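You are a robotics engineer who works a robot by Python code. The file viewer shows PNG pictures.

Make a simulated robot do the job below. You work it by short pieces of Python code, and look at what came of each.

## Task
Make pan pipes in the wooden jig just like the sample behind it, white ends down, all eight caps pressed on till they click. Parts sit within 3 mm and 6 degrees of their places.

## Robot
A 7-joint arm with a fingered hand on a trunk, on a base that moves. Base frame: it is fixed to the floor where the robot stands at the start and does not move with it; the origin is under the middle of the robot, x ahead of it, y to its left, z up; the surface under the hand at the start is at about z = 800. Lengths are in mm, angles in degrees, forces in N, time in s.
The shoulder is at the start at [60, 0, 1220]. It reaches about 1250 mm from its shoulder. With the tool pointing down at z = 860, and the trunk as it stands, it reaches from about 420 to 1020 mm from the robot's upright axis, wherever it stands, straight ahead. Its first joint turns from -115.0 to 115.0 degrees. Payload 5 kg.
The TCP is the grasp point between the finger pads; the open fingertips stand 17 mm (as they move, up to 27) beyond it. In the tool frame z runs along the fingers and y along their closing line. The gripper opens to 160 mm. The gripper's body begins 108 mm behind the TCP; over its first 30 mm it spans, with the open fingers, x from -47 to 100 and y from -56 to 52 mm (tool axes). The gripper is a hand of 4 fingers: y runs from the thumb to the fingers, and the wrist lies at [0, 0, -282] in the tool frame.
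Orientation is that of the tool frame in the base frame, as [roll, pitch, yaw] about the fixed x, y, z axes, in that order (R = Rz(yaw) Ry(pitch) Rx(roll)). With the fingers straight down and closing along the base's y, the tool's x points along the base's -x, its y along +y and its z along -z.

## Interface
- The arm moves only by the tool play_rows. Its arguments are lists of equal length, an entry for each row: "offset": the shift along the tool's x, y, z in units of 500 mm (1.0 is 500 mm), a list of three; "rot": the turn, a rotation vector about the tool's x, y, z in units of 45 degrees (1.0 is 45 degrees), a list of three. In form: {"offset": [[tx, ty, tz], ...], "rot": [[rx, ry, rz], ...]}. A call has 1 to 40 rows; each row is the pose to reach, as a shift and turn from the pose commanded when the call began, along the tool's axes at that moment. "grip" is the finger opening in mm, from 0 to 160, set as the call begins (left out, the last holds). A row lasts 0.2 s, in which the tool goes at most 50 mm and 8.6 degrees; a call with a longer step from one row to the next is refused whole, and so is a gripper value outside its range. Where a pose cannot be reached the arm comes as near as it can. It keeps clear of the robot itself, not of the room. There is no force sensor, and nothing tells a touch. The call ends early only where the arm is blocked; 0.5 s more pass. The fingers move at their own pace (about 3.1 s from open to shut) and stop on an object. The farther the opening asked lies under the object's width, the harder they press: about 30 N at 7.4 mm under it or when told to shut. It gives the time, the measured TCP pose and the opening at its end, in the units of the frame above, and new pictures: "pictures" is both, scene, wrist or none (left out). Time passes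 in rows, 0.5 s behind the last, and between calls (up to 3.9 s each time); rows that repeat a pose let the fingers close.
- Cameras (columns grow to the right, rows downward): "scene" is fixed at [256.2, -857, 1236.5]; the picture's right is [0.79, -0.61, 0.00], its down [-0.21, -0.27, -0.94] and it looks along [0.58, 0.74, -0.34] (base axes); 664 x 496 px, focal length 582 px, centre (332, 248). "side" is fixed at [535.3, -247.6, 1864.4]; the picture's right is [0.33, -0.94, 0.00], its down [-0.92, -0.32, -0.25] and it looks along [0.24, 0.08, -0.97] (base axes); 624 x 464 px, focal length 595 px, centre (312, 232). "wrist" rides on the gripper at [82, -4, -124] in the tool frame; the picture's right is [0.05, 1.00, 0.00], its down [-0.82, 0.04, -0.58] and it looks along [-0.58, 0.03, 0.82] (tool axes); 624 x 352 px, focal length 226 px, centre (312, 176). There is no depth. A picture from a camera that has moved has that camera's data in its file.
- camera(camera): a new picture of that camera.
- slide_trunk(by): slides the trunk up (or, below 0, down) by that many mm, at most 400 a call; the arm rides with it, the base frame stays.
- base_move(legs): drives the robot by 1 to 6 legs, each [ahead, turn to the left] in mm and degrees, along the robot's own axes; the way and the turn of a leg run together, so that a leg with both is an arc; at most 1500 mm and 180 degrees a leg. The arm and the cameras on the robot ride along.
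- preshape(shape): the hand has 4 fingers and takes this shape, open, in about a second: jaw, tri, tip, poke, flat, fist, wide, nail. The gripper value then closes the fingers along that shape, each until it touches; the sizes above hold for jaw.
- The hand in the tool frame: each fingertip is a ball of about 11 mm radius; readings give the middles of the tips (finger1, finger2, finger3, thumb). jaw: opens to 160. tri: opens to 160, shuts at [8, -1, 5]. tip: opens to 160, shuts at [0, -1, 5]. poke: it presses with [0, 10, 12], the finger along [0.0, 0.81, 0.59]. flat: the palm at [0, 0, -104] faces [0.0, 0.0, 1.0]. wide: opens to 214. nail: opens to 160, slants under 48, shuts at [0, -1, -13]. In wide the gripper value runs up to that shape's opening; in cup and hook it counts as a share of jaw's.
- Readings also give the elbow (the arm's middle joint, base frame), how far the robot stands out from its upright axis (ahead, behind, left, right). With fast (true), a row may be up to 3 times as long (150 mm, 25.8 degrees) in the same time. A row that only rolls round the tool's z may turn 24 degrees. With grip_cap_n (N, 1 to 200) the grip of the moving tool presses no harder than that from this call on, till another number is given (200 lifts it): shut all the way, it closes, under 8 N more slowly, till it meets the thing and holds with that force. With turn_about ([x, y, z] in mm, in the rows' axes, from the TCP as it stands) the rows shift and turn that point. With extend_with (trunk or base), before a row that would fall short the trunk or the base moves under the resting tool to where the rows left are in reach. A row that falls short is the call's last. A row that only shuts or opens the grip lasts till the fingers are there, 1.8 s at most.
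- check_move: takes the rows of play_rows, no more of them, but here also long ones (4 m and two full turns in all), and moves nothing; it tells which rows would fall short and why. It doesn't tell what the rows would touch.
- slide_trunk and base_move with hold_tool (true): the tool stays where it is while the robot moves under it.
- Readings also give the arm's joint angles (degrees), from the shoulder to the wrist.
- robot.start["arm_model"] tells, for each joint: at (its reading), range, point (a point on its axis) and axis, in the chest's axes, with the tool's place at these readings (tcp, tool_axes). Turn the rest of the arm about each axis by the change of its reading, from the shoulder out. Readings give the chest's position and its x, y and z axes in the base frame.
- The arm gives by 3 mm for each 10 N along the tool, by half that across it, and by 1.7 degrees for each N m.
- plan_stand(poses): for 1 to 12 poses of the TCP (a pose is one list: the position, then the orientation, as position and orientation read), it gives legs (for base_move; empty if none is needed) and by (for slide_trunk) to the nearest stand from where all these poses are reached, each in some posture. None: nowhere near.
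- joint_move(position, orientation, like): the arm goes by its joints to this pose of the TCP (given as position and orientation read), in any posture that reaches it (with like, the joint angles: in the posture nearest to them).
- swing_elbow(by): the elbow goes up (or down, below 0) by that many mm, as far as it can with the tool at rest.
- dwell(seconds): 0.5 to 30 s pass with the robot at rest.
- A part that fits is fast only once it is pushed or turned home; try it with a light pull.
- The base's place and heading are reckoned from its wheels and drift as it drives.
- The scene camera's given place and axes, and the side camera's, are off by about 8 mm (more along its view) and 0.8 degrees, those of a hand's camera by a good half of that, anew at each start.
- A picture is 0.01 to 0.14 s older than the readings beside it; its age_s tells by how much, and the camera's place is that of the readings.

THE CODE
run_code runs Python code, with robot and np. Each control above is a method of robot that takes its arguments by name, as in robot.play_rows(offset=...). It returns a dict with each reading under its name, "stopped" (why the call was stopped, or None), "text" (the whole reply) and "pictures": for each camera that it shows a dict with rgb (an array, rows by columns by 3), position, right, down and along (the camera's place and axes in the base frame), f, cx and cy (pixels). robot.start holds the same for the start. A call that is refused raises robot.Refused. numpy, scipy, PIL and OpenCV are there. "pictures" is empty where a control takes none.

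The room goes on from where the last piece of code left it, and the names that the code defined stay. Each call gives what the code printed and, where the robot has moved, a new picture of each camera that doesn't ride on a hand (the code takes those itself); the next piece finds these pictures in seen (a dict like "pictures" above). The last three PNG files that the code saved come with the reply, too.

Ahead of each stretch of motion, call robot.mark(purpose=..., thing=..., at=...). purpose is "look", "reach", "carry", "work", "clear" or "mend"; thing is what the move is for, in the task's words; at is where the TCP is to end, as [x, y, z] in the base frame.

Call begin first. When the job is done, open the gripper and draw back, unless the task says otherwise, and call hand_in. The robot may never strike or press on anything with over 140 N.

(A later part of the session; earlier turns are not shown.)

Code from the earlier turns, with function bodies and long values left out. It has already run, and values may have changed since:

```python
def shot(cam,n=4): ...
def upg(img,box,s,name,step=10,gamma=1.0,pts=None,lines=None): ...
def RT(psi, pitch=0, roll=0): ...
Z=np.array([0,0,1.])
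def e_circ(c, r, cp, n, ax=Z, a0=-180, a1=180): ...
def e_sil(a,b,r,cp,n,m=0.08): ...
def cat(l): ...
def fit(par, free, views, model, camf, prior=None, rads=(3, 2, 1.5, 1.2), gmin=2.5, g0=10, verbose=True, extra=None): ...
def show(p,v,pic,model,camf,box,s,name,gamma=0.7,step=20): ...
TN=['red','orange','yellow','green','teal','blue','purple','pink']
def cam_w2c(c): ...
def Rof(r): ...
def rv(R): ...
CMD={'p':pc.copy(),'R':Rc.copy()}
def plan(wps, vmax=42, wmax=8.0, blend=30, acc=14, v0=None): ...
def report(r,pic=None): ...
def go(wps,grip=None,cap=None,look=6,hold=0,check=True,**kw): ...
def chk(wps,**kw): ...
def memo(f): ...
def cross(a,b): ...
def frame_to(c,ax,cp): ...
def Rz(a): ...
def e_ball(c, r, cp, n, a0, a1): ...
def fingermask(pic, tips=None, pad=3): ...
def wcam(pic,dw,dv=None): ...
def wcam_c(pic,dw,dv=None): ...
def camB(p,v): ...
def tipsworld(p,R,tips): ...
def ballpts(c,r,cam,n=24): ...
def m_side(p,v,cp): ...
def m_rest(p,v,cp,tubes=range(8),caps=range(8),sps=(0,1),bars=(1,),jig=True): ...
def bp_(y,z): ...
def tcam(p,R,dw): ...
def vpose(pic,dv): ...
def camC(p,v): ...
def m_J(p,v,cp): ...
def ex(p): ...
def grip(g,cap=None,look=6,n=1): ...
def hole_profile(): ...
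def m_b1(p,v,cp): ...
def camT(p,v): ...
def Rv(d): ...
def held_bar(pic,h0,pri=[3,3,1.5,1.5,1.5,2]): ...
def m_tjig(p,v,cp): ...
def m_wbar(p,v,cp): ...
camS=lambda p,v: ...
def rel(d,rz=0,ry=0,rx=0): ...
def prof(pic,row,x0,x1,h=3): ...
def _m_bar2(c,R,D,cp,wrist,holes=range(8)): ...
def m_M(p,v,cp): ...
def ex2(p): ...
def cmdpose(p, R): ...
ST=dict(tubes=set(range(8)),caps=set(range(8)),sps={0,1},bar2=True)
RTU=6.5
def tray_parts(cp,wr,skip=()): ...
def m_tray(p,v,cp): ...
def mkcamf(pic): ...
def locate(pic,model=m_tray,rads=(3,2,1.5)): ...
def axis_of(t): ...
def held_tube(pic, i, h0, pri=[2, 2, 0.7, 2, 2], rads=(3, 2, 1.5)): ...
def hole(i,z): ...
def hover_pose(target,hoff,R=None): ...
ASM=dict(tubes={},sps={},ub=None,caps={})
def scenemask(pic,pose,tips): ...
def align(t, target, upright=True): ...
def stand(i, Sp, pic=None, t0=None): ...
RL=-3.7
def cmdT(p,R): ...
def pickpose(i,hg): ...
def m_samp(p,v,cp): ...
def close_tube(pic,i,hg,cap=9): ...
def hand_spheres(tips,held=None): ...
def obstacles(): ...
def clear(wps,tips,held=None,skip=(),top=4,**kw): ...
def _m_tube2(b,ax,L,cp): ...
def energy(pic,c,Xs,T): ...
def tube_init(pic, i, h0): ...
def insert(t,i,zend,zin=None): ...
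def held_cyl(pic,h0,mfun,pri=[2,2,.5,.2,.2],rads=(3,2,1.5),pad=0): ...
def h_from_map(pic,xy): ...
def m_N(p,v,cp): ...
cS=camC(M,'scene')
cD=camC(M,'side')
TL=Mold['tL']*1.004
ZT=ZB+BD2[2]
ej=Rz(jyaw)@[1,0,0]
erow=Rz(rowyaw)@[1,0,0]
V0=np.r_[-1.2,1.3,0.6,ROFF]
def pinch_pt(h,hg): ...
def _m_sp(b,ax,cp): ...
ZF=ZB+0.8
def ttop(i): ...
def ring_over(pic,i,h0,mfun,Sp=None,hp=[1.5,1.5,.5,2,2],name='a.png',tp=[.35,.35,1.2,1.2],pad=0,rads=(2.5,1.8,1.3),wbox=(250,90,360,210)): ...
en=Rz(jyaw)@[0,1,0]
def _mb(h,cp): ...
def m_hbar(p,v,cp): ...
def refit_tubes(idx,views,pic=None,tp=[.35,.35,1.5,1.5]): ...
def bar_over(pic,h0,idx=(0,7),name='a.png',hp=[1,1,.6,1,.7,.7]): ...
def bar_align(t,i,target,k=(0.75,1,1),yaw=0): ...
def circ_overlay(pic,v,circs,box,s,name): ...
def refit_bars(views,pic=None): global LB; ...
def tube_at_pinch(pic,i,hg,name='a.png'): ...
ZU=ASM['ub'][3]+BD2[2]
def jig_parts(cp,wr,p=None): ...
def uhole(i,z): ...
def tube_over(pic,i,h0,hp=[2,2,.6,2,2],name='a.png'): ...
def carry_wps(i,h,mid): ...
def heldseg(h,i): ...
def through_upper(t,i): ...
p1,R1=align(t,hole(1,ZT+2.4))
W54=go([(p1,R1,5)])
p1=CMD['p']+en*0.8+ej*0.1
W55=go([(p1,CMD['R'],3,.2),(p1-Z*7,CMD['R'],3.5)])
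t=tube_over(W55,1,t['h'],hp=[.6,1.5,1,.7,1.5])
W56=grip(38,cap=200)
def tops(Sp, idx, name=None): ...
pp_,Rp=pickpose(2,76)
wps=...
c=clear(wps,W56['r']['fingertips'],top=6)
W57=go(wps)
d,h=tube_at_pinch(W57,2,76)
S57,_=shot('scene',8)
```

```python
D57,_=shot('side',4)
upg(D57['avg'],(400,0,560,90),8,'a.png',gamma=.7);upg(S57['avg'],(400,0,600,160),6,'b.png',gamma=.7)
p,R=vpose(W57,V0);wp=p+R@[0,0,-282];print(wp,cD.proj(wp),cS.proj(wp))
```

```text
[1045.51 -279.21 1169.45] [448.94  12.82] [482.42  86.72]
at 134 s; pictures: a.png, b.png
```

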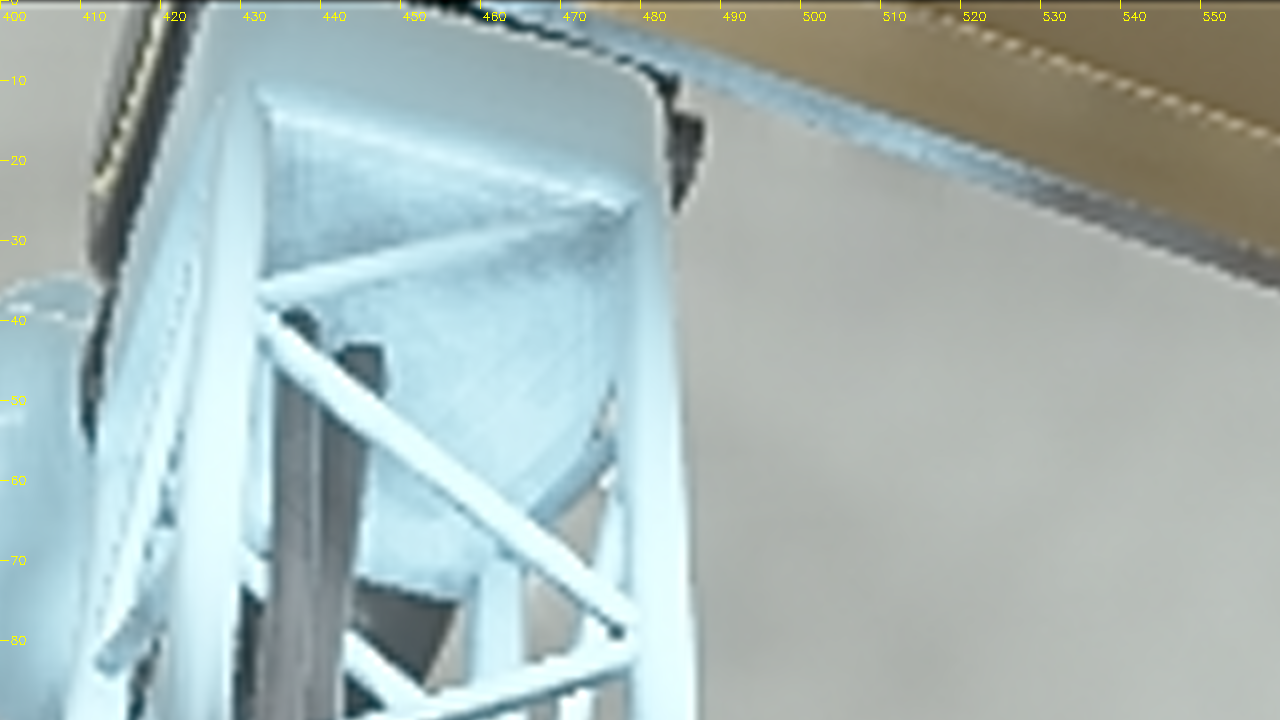

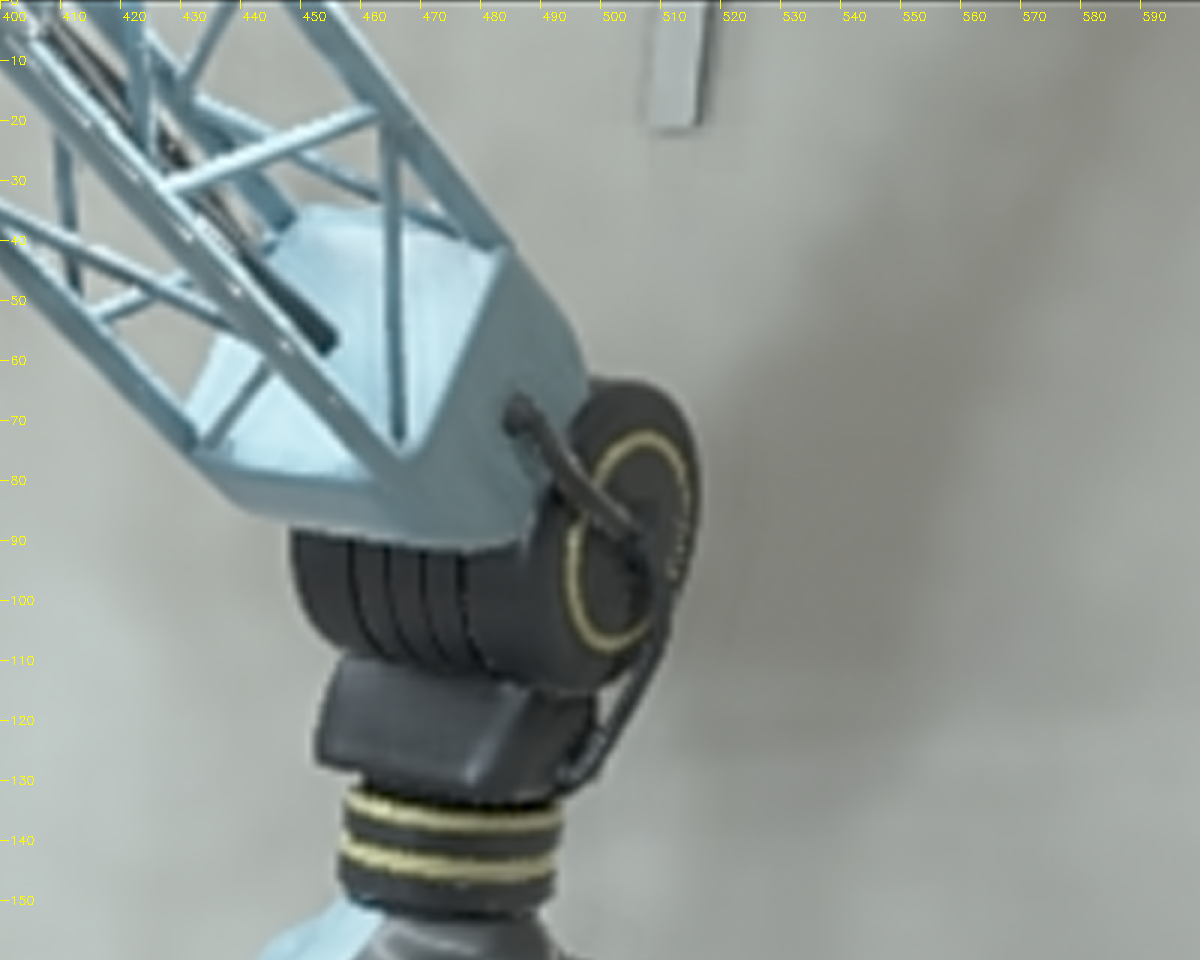

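```python
W58=go([rel(d)],grip=0,cap=9,hold=4);h[:3]-=d
b=held_tube(W58,2,h,pri=[1,1,.3,1,1]);h=b['h'];assert 4<W58['r']['finger_gap']<14
ST['tubes'].discard(2)
wps,ph=carry_wps(2,h,[(CMD['p']+Z*36,CMD['R'],14,8),([1022,-185,925],CMD['R'],28,25),([880,-160,935],RT(15,roll=RL),None,50),([770,-135,1000],RT(66,roll=RL),None,40)])
c=clear(wps,W58['r']['fingertips'],held=heldseg(h,2),skip=('peg yellow',),top=6);assert c>1
robot.mark(purpose='carry',thing='yellow tube',at=list(ph-Z*61))
W59=go(wps)
h=tube_init(W59,2,h);t=tube_over(W59,2,h)
```

```text
rows 5 t=137.2 gap=9.2 stopped=None | cmd [1048.24 -262.92  887.4 ] | read-cmd [-1.24  1.12  1.1 ] [-0.21  0.17 -0.18] | cam-cmd [ 0.07  2.84 -1.24] [-0.03  0.22 -0.15]
  tips [[29.8, 94.5, 4.8], [0.1, 12.9, 5.7], [-30.2, 103.3, 0.7], [-0.1, -18.3, 3.8]] q [-17.8, 68.3, 28.2, 58.3, -26.4, 59.3, -81.1] chest [130.7, -105.6, 1220.5]
{'w': (76, 0.36)}
held tube [-0.39 -4.99 80.24  0.    2.95] [0.16 0.11 0.29 0.12 0.07]
rows 25 [('ub', (1.7, 'held', 25.0)), ('jig orange', (4.1, 'f2', 24.5)), ('jig pink', (8.3, 'held', 19.25)), ('jig red', (21.3, 'f2', 25.0)), ('tray blue', (25.8, 'thumb', 4.5)), ('cap4', (29.0, 'held', 4.75))]
rows 25 t=143.0 gap=9.2 stopped=None | cmd [706.69   9.66 967.05] | read-cmd [-0.79  1.74  0.95] [ 0.17 -0.07  0.03] | cam-cmd [-0.07  2.6  -0.48] [ 0.22  0.02 -0.01]
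  tips [[30.3, 95.1, 5.6], [0.1, 12.9, 5.7], [-30.1, 98.1, 2.6], [-0.1, -18.3, 3.8]] q [-15.4, 43.0, 50.4, 118.2, -45.6, 44.9, -119.9] chest [130.6, -105.6, 1221.1]
{'w': (250, 0.24), 's': (254, 0.25)}
true-cmd [-0.48  2.31 -0.26  0.09  0.17  0.03] held [-0.44 -5.63 80.45 -0.27  3.44]
upper hole rel lower [ 0.57 -0.5 ] | foot rel upper hole [ 1.76 -1.09  2.74] rel lower [ 2.33 -1.59 44.04] lean [ 0.27 -0.29]
at 143 s; pictures: scene, side, a.png
```

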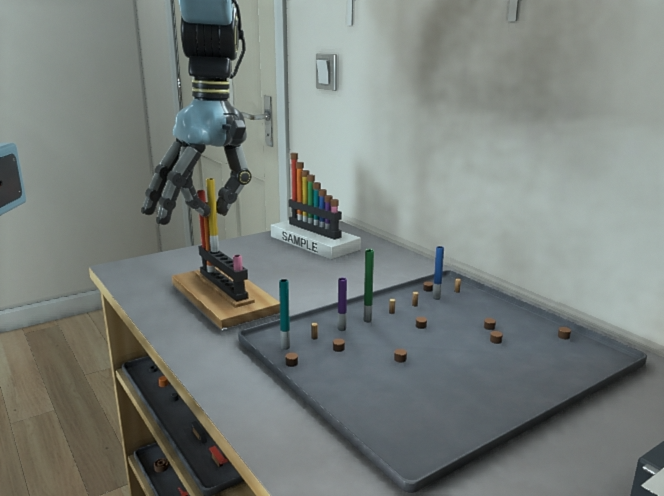

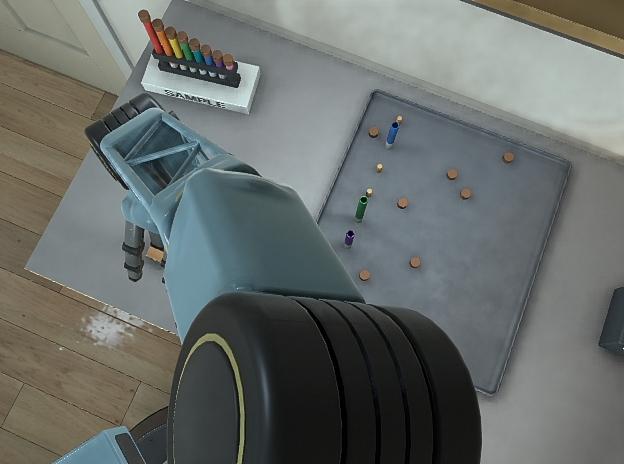

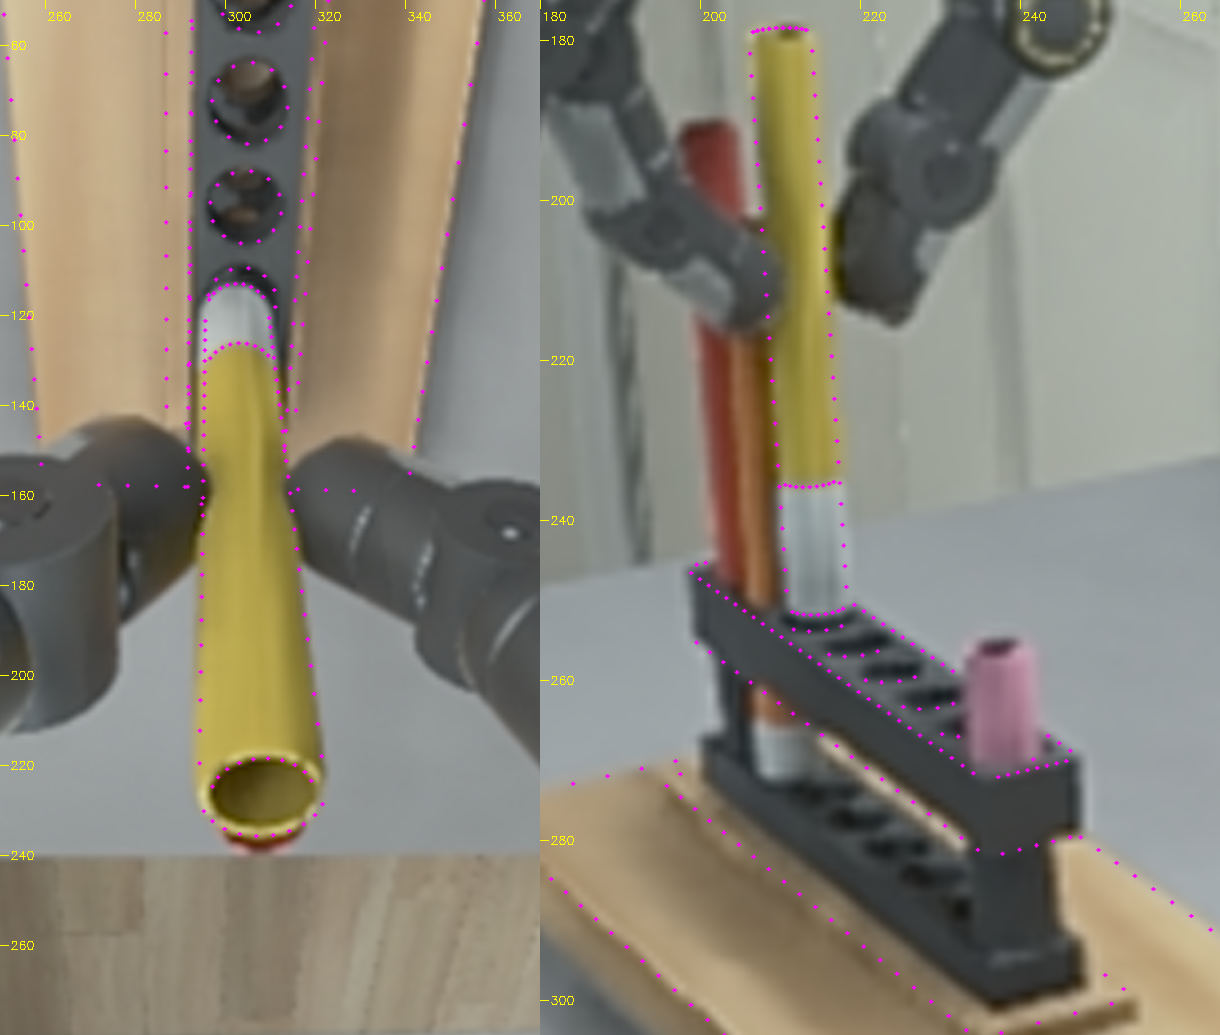

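```python
robot.mark(purpose='carry',thing='yellow tube',at=(hole(2,ZT+3)+Z*76).tolist())
W=through_upper(t,2)
t=tube_over(W,2,t['h'],hp=[.6,1.5,.3,.7,1.5])
```

```text
rows 6 t=144.7 gap=9.2 stopped=None | cmd [704.47   7.13 926.  ] | read-cmd [-0.67  1.57  2.1 ] [-0.08  0.25  0.03] | cam-cmd [-0.05  2.81 -0.22] [-0.09  0.3  -0.03]
  tips [[30.3, 95.1, 5.6], [0.1, 12.9, 5.7], [-30.1, 98.1, 2.6], [-0.1, -18.3, 3.8]] q [-17.8, 45.9, 46.6, 118.7, -49.4, 41.4, -117.3] chest [130.5, -105.5, 1221.2]
{'w': (178, 0.21), 's': (230, 0.23)}
true-cmd [-0.92  1.85  0.57  0.01  0.31  0.08] held [ 0.18 -5.45 80.56 -0.6   3.38]
upper hole rel lower [ 0.45 -0.31] | foot rel upper hole [ -1.69   1.08 -37.58] rel lower [-1.25  0.77  3.72] lean [ 0.43 -0.19]
at 145 s; pictures: scene, side, a.png
```

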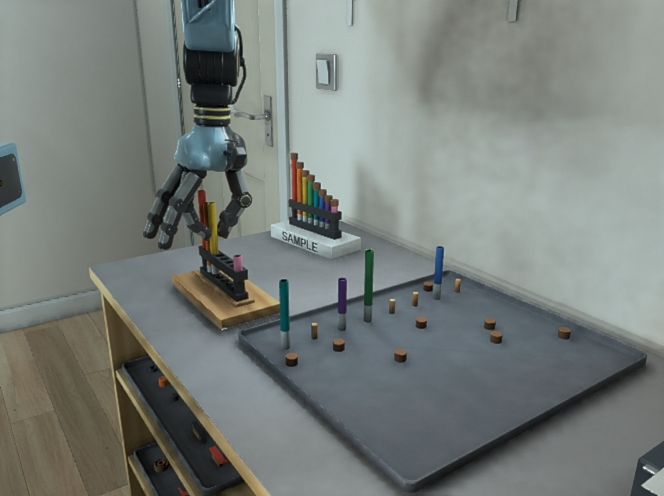

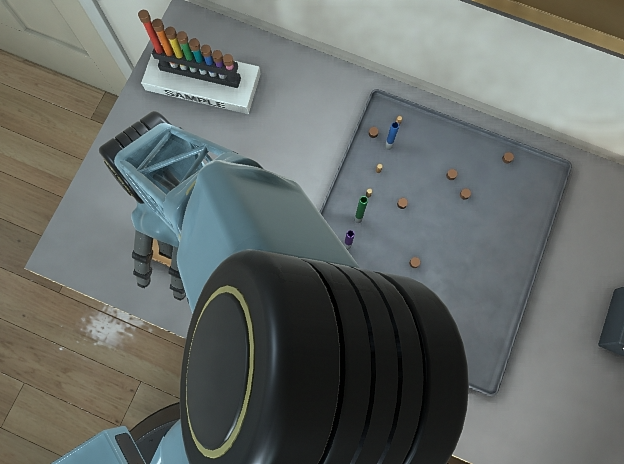

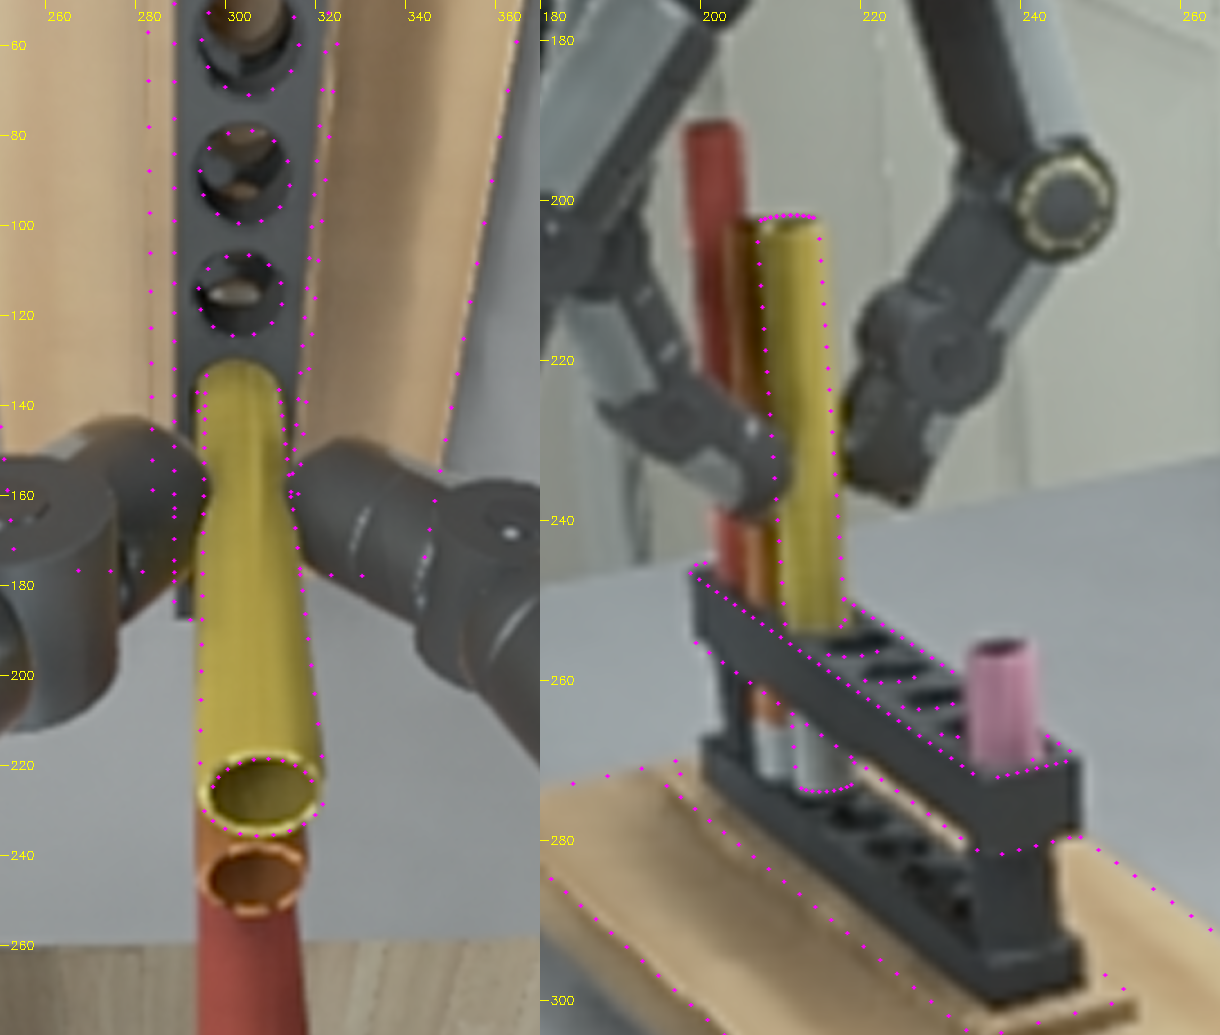

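```python
p1,R1=align(t,hole(2,ZT+2.4),upright=False)
p1[:2]=CMD['p'][:2]+0.75*(p1[:2]-CMD['p'][:2])
print(p1-CMD['p'])
W=go([(p1,R1,4,0.3),(p1-Z*7,R1,3.5)])
t=tube_over(W,2,t['h'],hp=[.6,1.5,.3,.7,1.5])
```

```text
[ 0.66  0.88 -1.32]
rows 3 t=145.6 gap=9.2 stopped=None | cmd [705.12   8.01 917.67] | read-cmd [-0.62 -0.31  0.43] [-0.16  0.45  0.03] | cam-cmd [0.4  2.56 0.12] [-0.02  0.43  0.12]
  tips [[30.3, 95.1, 5.6], [0.1, 12.9, 5.7], [-30.1, 98.1, 2.6], [-0.1, -18.3, 3.8]] q [-18.5, 46.7, 45.8, 118.5, -50.1, 40.9, -116.8] chest [130.7, -105.5, 1221.1]
{'w': (174, 0.23), 's': (219, 0.22)}
true-cmd [-0.48  1.61  0.76  0.06  0.27  0.14] held [ 0.03 -4.96 80.29 -0.36  3.09]
upper hole rel lower [ 0.72 -0.34] | foot rel upper hole [ -1.     0.5  -45.42] rel lower [-0.28  0.16 -4.12] lean [ 0.13 -0.45]
at 146 s; pictures: scene, side, a.png
```

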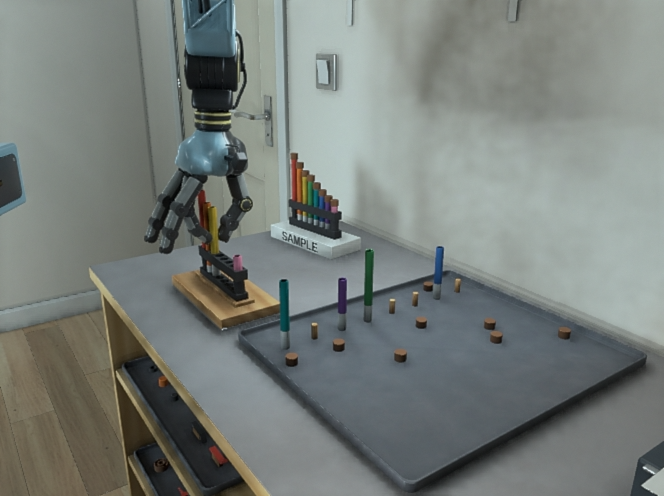

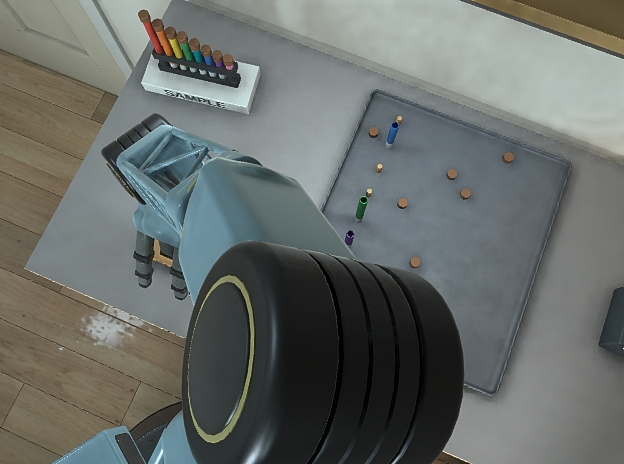

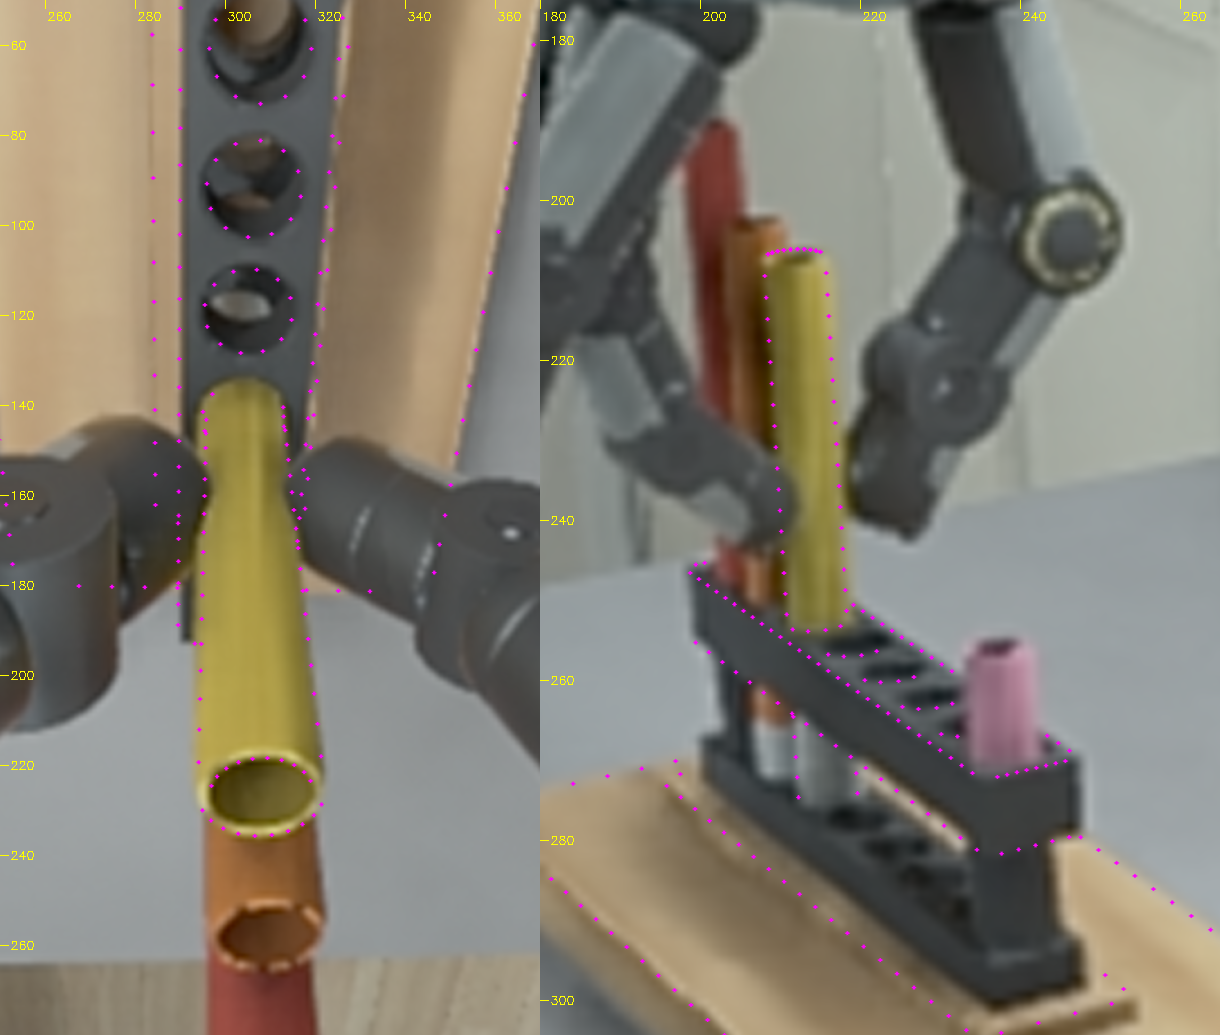

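```python
r=go([(CMD['p']-Z*11.4,CMD['R'],6)],look=0)
robot.mark(purpose='clear',thing='yellow tube',at=CMD['p'].tolist())
W=grip(38,cap=200)
ASM['tubes'][2]=np.r_[hole(2,0)[:2],0,0]
tops(shot('scene',8)[0],[0,1,2,7])
tips=W['r']['fingertips']
pp_,Rp=pickpose(3,76);print(pp_,CMD['p'])
wps=[(CMD['p']-ej*50+Z*70,CMD['R'],30,30),([775,-140,990],RT(35,roll=RL),None,50),(pp_-erow*18+Z*60,Rp,None,30),(pp_,Rp,14)]
clear(wps,tips,top=6)
chk(wps)
print(ST)
```

```text
rows 3 t=146.7 gap=9.2 stopped=None | cmd [705.12   8.01 906.27] | read-cmd [-0.12  0.29  2.53] [-0.07  0.35  0.13]
  tips [[30.3, 95.1, 5.6], [0.1, 12.9, 5.7], [-30.1, 98.1, 2.6], [-0.1, -18.3, 3.8]] q [-19.1, 47.4, 44.8, 118.5, -51.1, 40.0, -116.1] chest [130.7, -105.5, 1221.1]
t=148.6 gap=36.0 stopped=None | cmd [705.12   8.01 906.27] | read-cmd [-0.02  0.39  2.33] [-0.07  0.35  0.13] | cam-cmd [0.46 2.08 1.04] [-0.06  0.31  0.06]
  tips [[29.9, 124.5, -13.9], [0.0, 28.8, 6.6], [-29.5, 121.8, -12.5], [-0.3, -32.5, 4.0]] q [-19.1, 47.5, 44.8, 118.5, -51.1, 40.0, -116.1] chest [130.6, -105.6, 1221.1]
top (across, up) rel expected {'red': [1.5, 0.7], 'orange': [0.3, -0.5], 'yellow': [0.4, -0.2], 'pink': [-0.5, -0.2]}
[ 841.82 -245.14  887.43] [705.12   8.01 906.27]
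rows 20 [('tray green', (11.4, 'thumb', 19.5)), ('jig yellow', (11.5, 'thumb', 0.0)), ('jig orange', (17.1, 'thumb', 0.0)), ('ub', (17.5, 'thumb', 0.0)), ('jig red', (21.5, 'palm', 0.0)), ('tray purple', (37.6, 'thumb', 18.25))]
20 every row is in reach
fingertips at the last pose, as now bent (base frame): [[821.0, -119.0, 911.0], [843.0, -215.0, 884.0], [881.0, -126.0, 909.0], [838.0, -276.0, 883.0]]
{'tubes': {3, 4, 5, 6}, 'caps': {0, 1, 2, 3, 4, 5, 6, 7}, 'sps': set(), 'bar2': False}
at 149 s; pictures: scene, side
```

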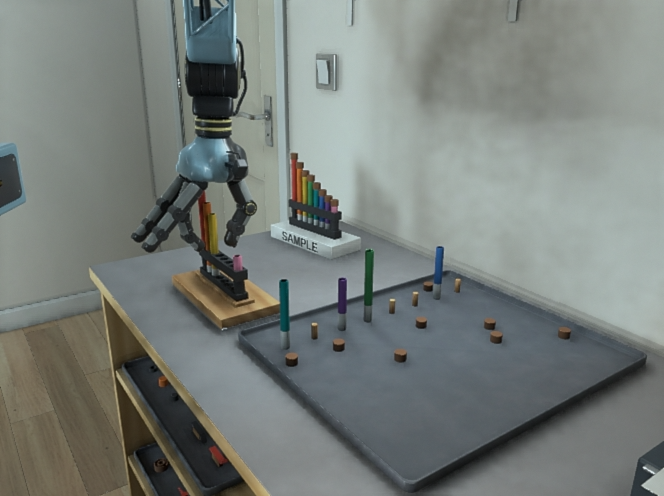

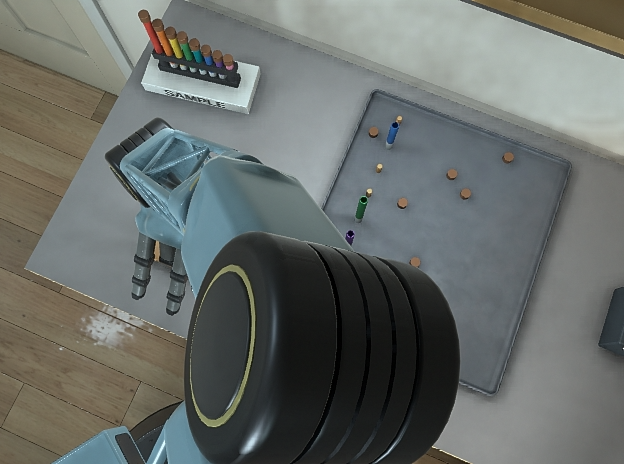

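```python
robot.mark(purpose='reach',thing='green tube',at=pp_.tolist())
W=go(wps)
d,h=tube_at_pinch(W,3,76);print(d,h)
```

```text
rows 20 t=153.1 gap=35.9 stopped=None | cmd [ 841.82 -245.14  887.43] | read-cmd [-1.32  0.64  2.57] [ 0.17 -0.07  0.22] | cam-cmd [-0.13 -0.52  0.69] [ 0.13 -0.16  0.31]
  tips [[30.0, 123.0, -13.7], [0.0, 28.8, 6.6], [-29.6, 118.5, -10.1], [-0.3, -32.5, 4.0]] q [-9.6, 49.4, 26.6, 101.7, -28.4, 35.8, -73.6] chest [130.5, -105.6, 1221.2]
{'w': (151, 0.3)}
true-cmd [-0.53 -0.04  1.42 -0.    0.01  0.18] [0.08 0.06 0.13 0.05 0.04 0.03]
{'w': (86, 0.27)}
held tube [ 0.87 -4.63 81.81 -0.03  3.62] [0.15 0.1  0.26 0.14 0.08]
map [0.55 0.73 1.27] direct [0.84 0.78 0.96]
[0.69 0.78 0.  ] [ 0.87 -4.63 81.81 -0.03  3.62]
at 153 s; pictures: scene, side, a.png
```

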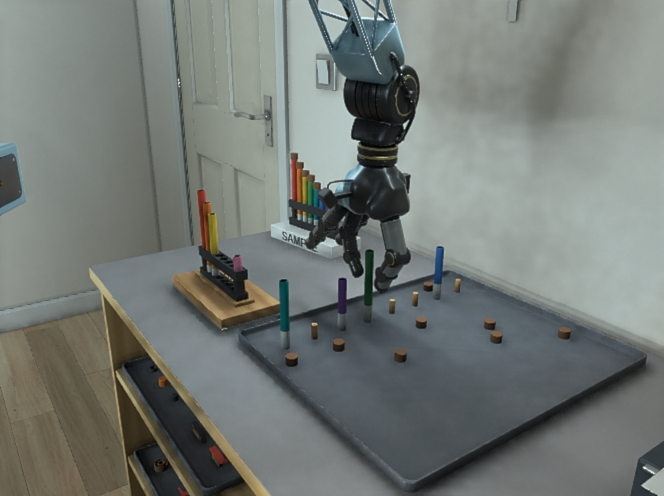

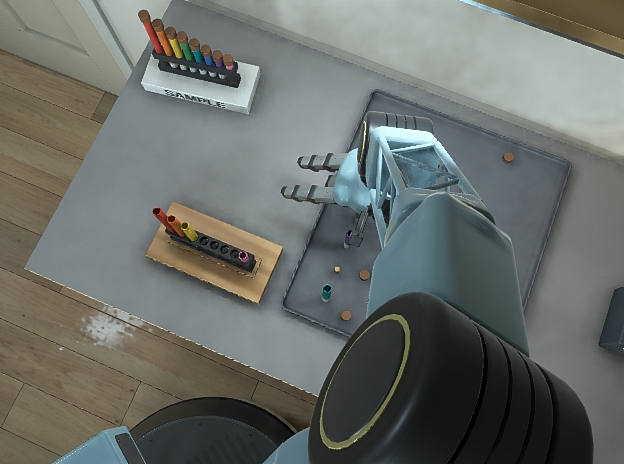

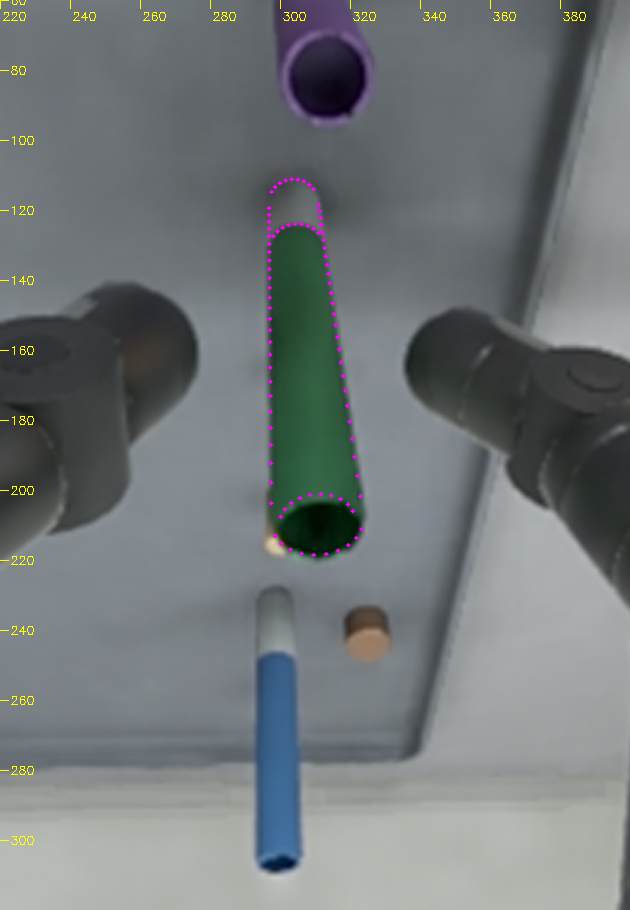

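```python
W=go([rel(d)],grip=0,cap=9,hold=4); h[:3]-=d; b=held_tube(W,3,h,pri=[1,1,.3,1,1]);h=b['h']; ST['tubes'].discard(3)
show(b,'w',W,b['_mod'],camT,(220,60,400,320),3.5,'a.png')
tips=W['r']['fingertips']
wps,ph=carry_wps(3,h,[(CMD['p']+Z*44,CMD['R'],22,8),(CMD['p']+Z*80+np.array([-8,45,0]),RT(10,roll=RL),None,30),([770,-135,1000],RT(66,roll=RL),None,40)])
clear(wps,tips,held=heldseg(h,3),skip=('peg green',),top=6);chk(wps)
```

```text
rows 5 t=154.6 gap=11.0 stopped=None | cmd [ 841.2  -244.31  887.48] | read-cmd [-1.1  -0.19  2.42] [ 0.07 -0.06  0.22] | cam-cmd [ 0.96  0.01 -0.72] [ 0.03 -0.19  0.21]
  tips [[30.0, 119.2, -9.8], [-0.3, 13.3, 5.7], [-30.2, 117.0, -8.1], [-0.4, -19.0, 4.6]] q [-9.7, 49.4, 26.6, 101.8, -28.4, 35.7, -73.5] chest [130.6, -105.6, 1221.1]
{'w': (66, 0.44)}
held tube [ 0.17 -5.49 81.83 -0.55  2.94] [0.17 0.13 0.29 0.19 0.11]
rows 20 [('ub', (1.7, 'held', 20.0)), ('jig yellow', (4.2, 'held', 20.0)), ('jig pink', (8.0, 'held', 15.0)), ('jig orange', (21.1, 'f2', 19.75)), ('tray purple', (34.3, 'thumb', 0.5)), ('jig red', (38.7, 'thumb', 20.0))]
20 every row is in reach
fingertips at the last pose, as now bent (base frame): [[584.0, -28.0, 988.0], [690.0, -7.0, 965.0], [590.0, 32.0, 986.0], [722.0, -10.0, 965.0]]
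at 155 s; pictures: scene, side, a.png
```

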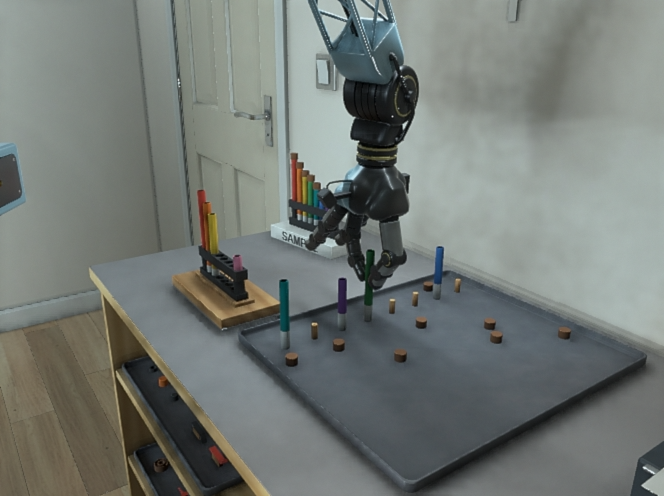

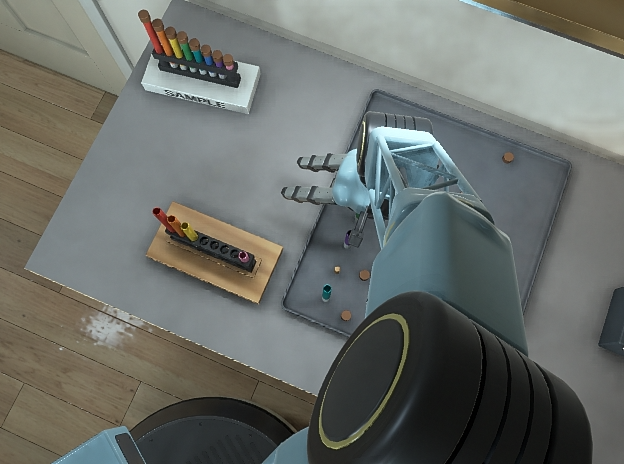

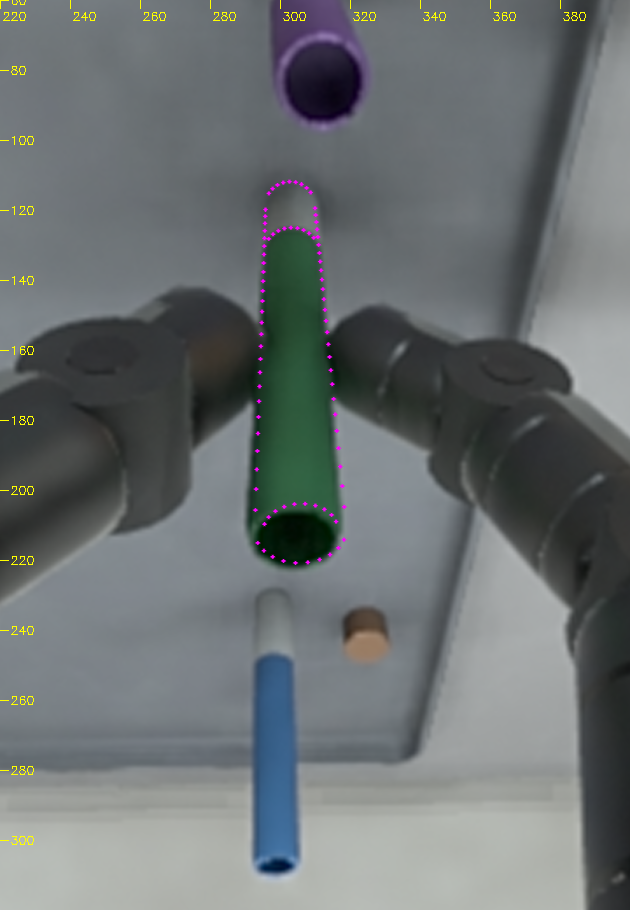

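```python
robot.mark(purpose='carry',thing='green tube',at=ph.tolist())
W=go(wps); h=tube_init(W,3,h); print(h); t=tube_over(W,3,h)
```

```text
rows 20 t=159.0 gap=10.2 stopped=None | cmd [704.6   -9.13 968.67] | read-cmd [-1.7   2.43  1.63] [0.09 0.14 0.13] | cam-cmd [ 1.82  1.84 -0.31] [0.07 0.13 0.24]
  tips [[29.8, 105.8, -0.2], [-0.3, 13.3, 5.7], [-30.1, 107.7, -0.7], [-0.4, -19.0, 4.6]] q [-13.5, 42.3, 50.4, 119.1, -45.2, 44.7, -121.8] chest [130.8, -105.6, 1221.2]
[ 0.34 -7.04 81.83 -1.    3.75]
{'w': (238, 0.24), 's': (242, 0.26)}
true-cmd [-0.26  1.96  0.94  0.14  0.3   0.13] held [ 0.56 -6.65 80.96 -0.56  3.66]
upper hole rel lower [ 0.46 -0.6 ] | foot rel upper hole [ 0.65 -1.53  4.99] rel lower [ 1.11 -2.13 46.29] lean [ 0.53 -0.21]
at 159 s; pictures: scene, side, a.png
```

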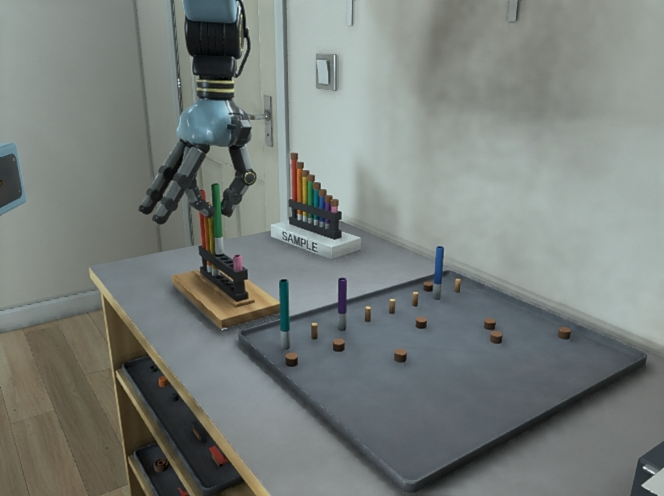

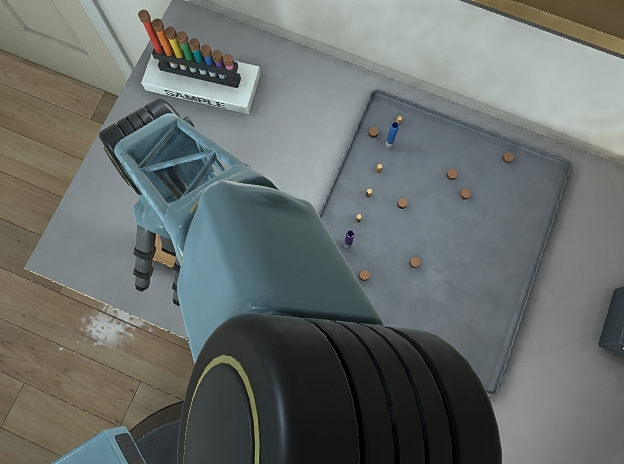

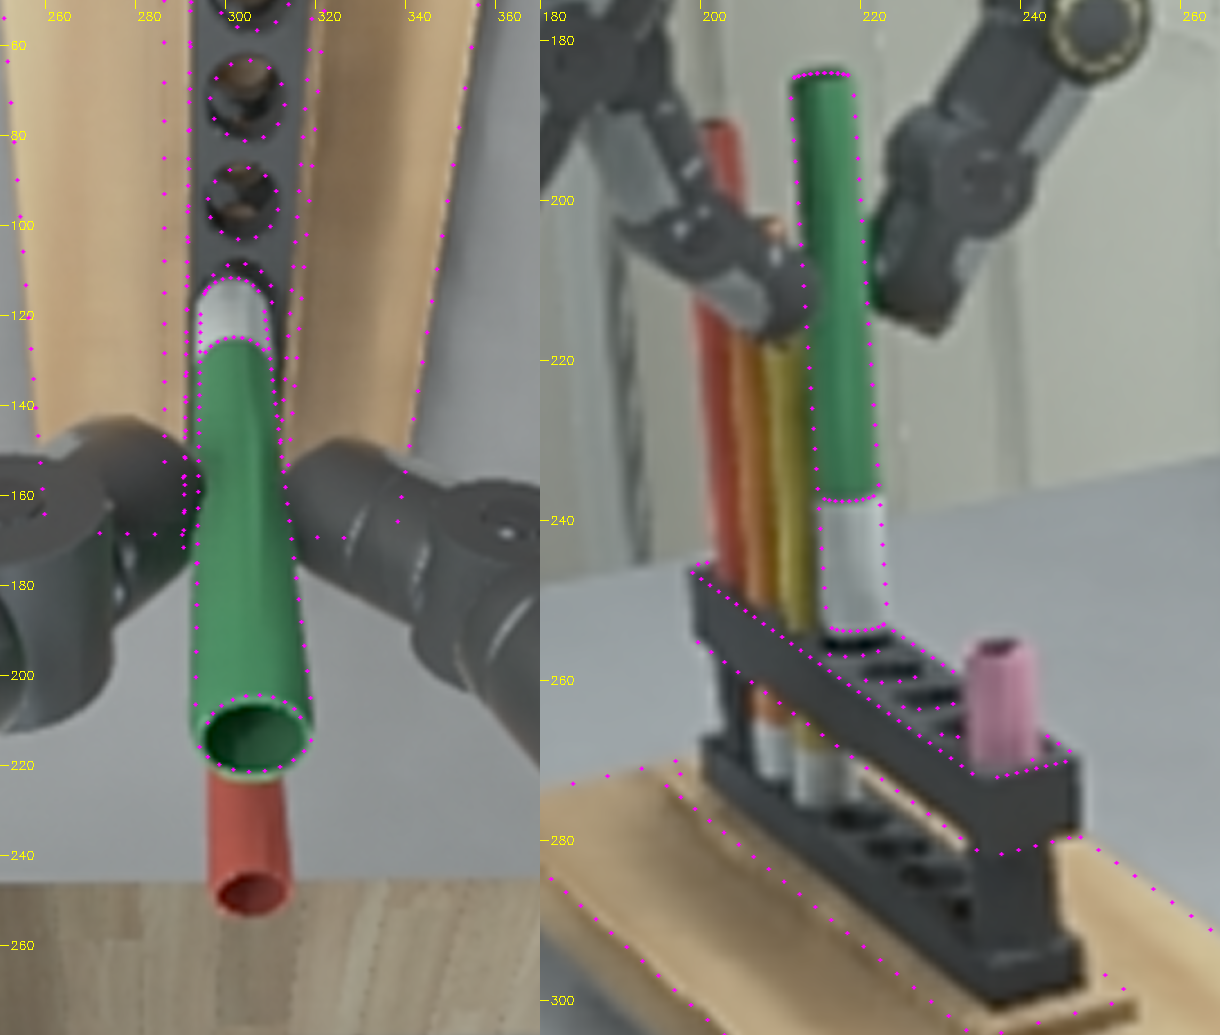

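```python
def through_upper(t,i):
    p1,R1=align(t,uhole(i,ZU+1.8));p2=p1+(hole(i,ZT+3)-uhole(i,ZU+1.8))
    dr=np.r_[np.array([-0.85,1.85])-t['v'][:2],0]   # the arm settles to this offset as it goes down
    p1=p1-0.5*dr;p2=p2-dr+0.3*np.r_[(uhole(i,0)-hole(i,0))[:2],0]
    return go([(p1,R1,6,0.3),(p1-Z*6,R1,4,0),(p2,R1,12)])
W=through_upper(t,3)
t=tube_over(W,3,t['h'],hp=[.6,1.5,.3,.7,1.5])
```

```text
rows 6 t=160.6 gap=10.2 stopped=None | cmd [702.81 -10.55 925.38] | read-cmd [-1.21  1.15  1.42] [0.07 0.25 0.13] | cam-cmd [1.21 1.16 1.26] [-0.03  0.04  0.2 ]
  tips [[29.8, 105.8, -0.2], [-0.3, 13.3, 5.7], [-30.1, 107.7, -0.7], [-0.4, -19.0, 4.6]] q [-15.9, 45.3, 46.4, 119.8, -49.4, 40.5, -119.1] chest [130.6, -105.5, 1221.2]
{'w': (175, 0.21), 's': (219, 0.22)}
true-cmd [-0.25  0.9   1.81  0.05  0.3   0.1 ] held [ 1.14 -5.93 80.79 -0.71  3.28]
upper hole rel lower [ 0.44 -0.73] | foot rel upper hole [ -1.91   0.57 -37.23] rel lower [-1.47 -0.16  4.07] lean [ 0.24 -0.37]
at 161 s; pictures: scene, side, a.png
```

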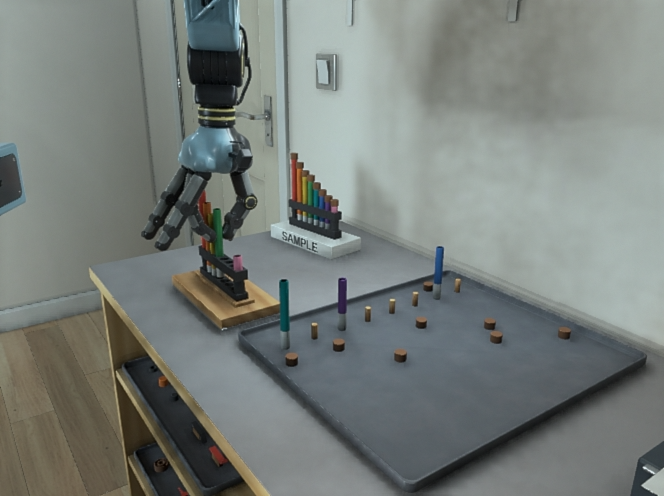

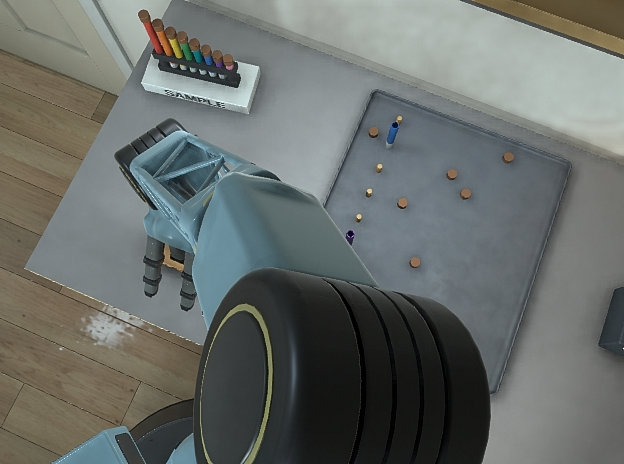

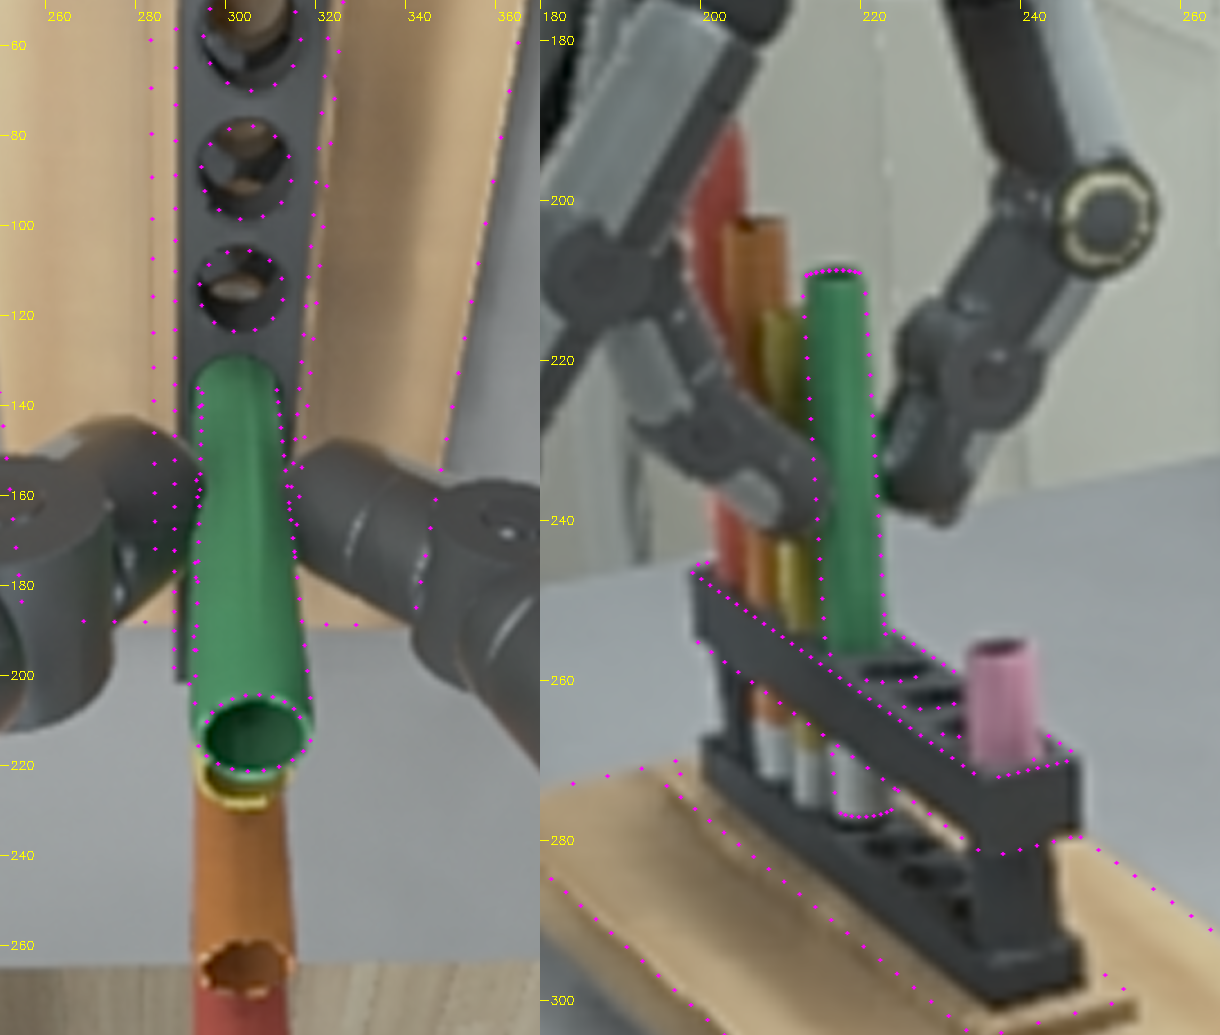

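```python
def into_lower(t,i,k=0.75):
    p1,R1=align(t,hole(i,ZT+2.4),upright=False)
    p1[:2]=CMD['p'][:2]+k*(p1[:2]-CMD['p'][:2])
    print(p1-CMD['p'])
    W=go([(p1,R1,4,0.3),(p1-Z*7,R1,3.5)])
    return W,tube_over(W,i,t['h'],hp=[.6,1.5,.3,.7,1.5])
W,t=into_lower(t,3)
```

```text
[-0.03  1.11 -1.67]
rows 3 t=161.5 gap=10.2 stopped=None | cmd [702.78  -9.43 916.71] | read-cmd [0.22 0.23 1.79] [-0.04  0.06  0.33] | cam-cmd [0.44 1.1  0.43] [-0.09  0.14  0.2 ]
  tips [[29.8, 105.8, -0.2], [-0.3, 13.3, 5.7], [-30.1, 107.7, -0.7], [-0.4, -19.0, 4.6]] q [-16.6, 46.0, 45.5, 119.8, -50.3, 39.7, -118.3] chest [130.8, -105.6, 1221.1]
{'w': (174, 0.2), 's': (203, 0.23)}
true-cmd [-0.14  1.03  1.6   0.04  0.23  0.13] held [ 0.92 -6.12 80.27 -0.28  3.36]
upper hole rel lower [ 1.01 -0.58] | foot rel upper hole [ -1.03   0.11 -45.6 ] rel lower [-0.02 -0.47 -4.3 ] lean [-0.18 -0.22]
at 162 s; pictures: scene, side, a.png
```

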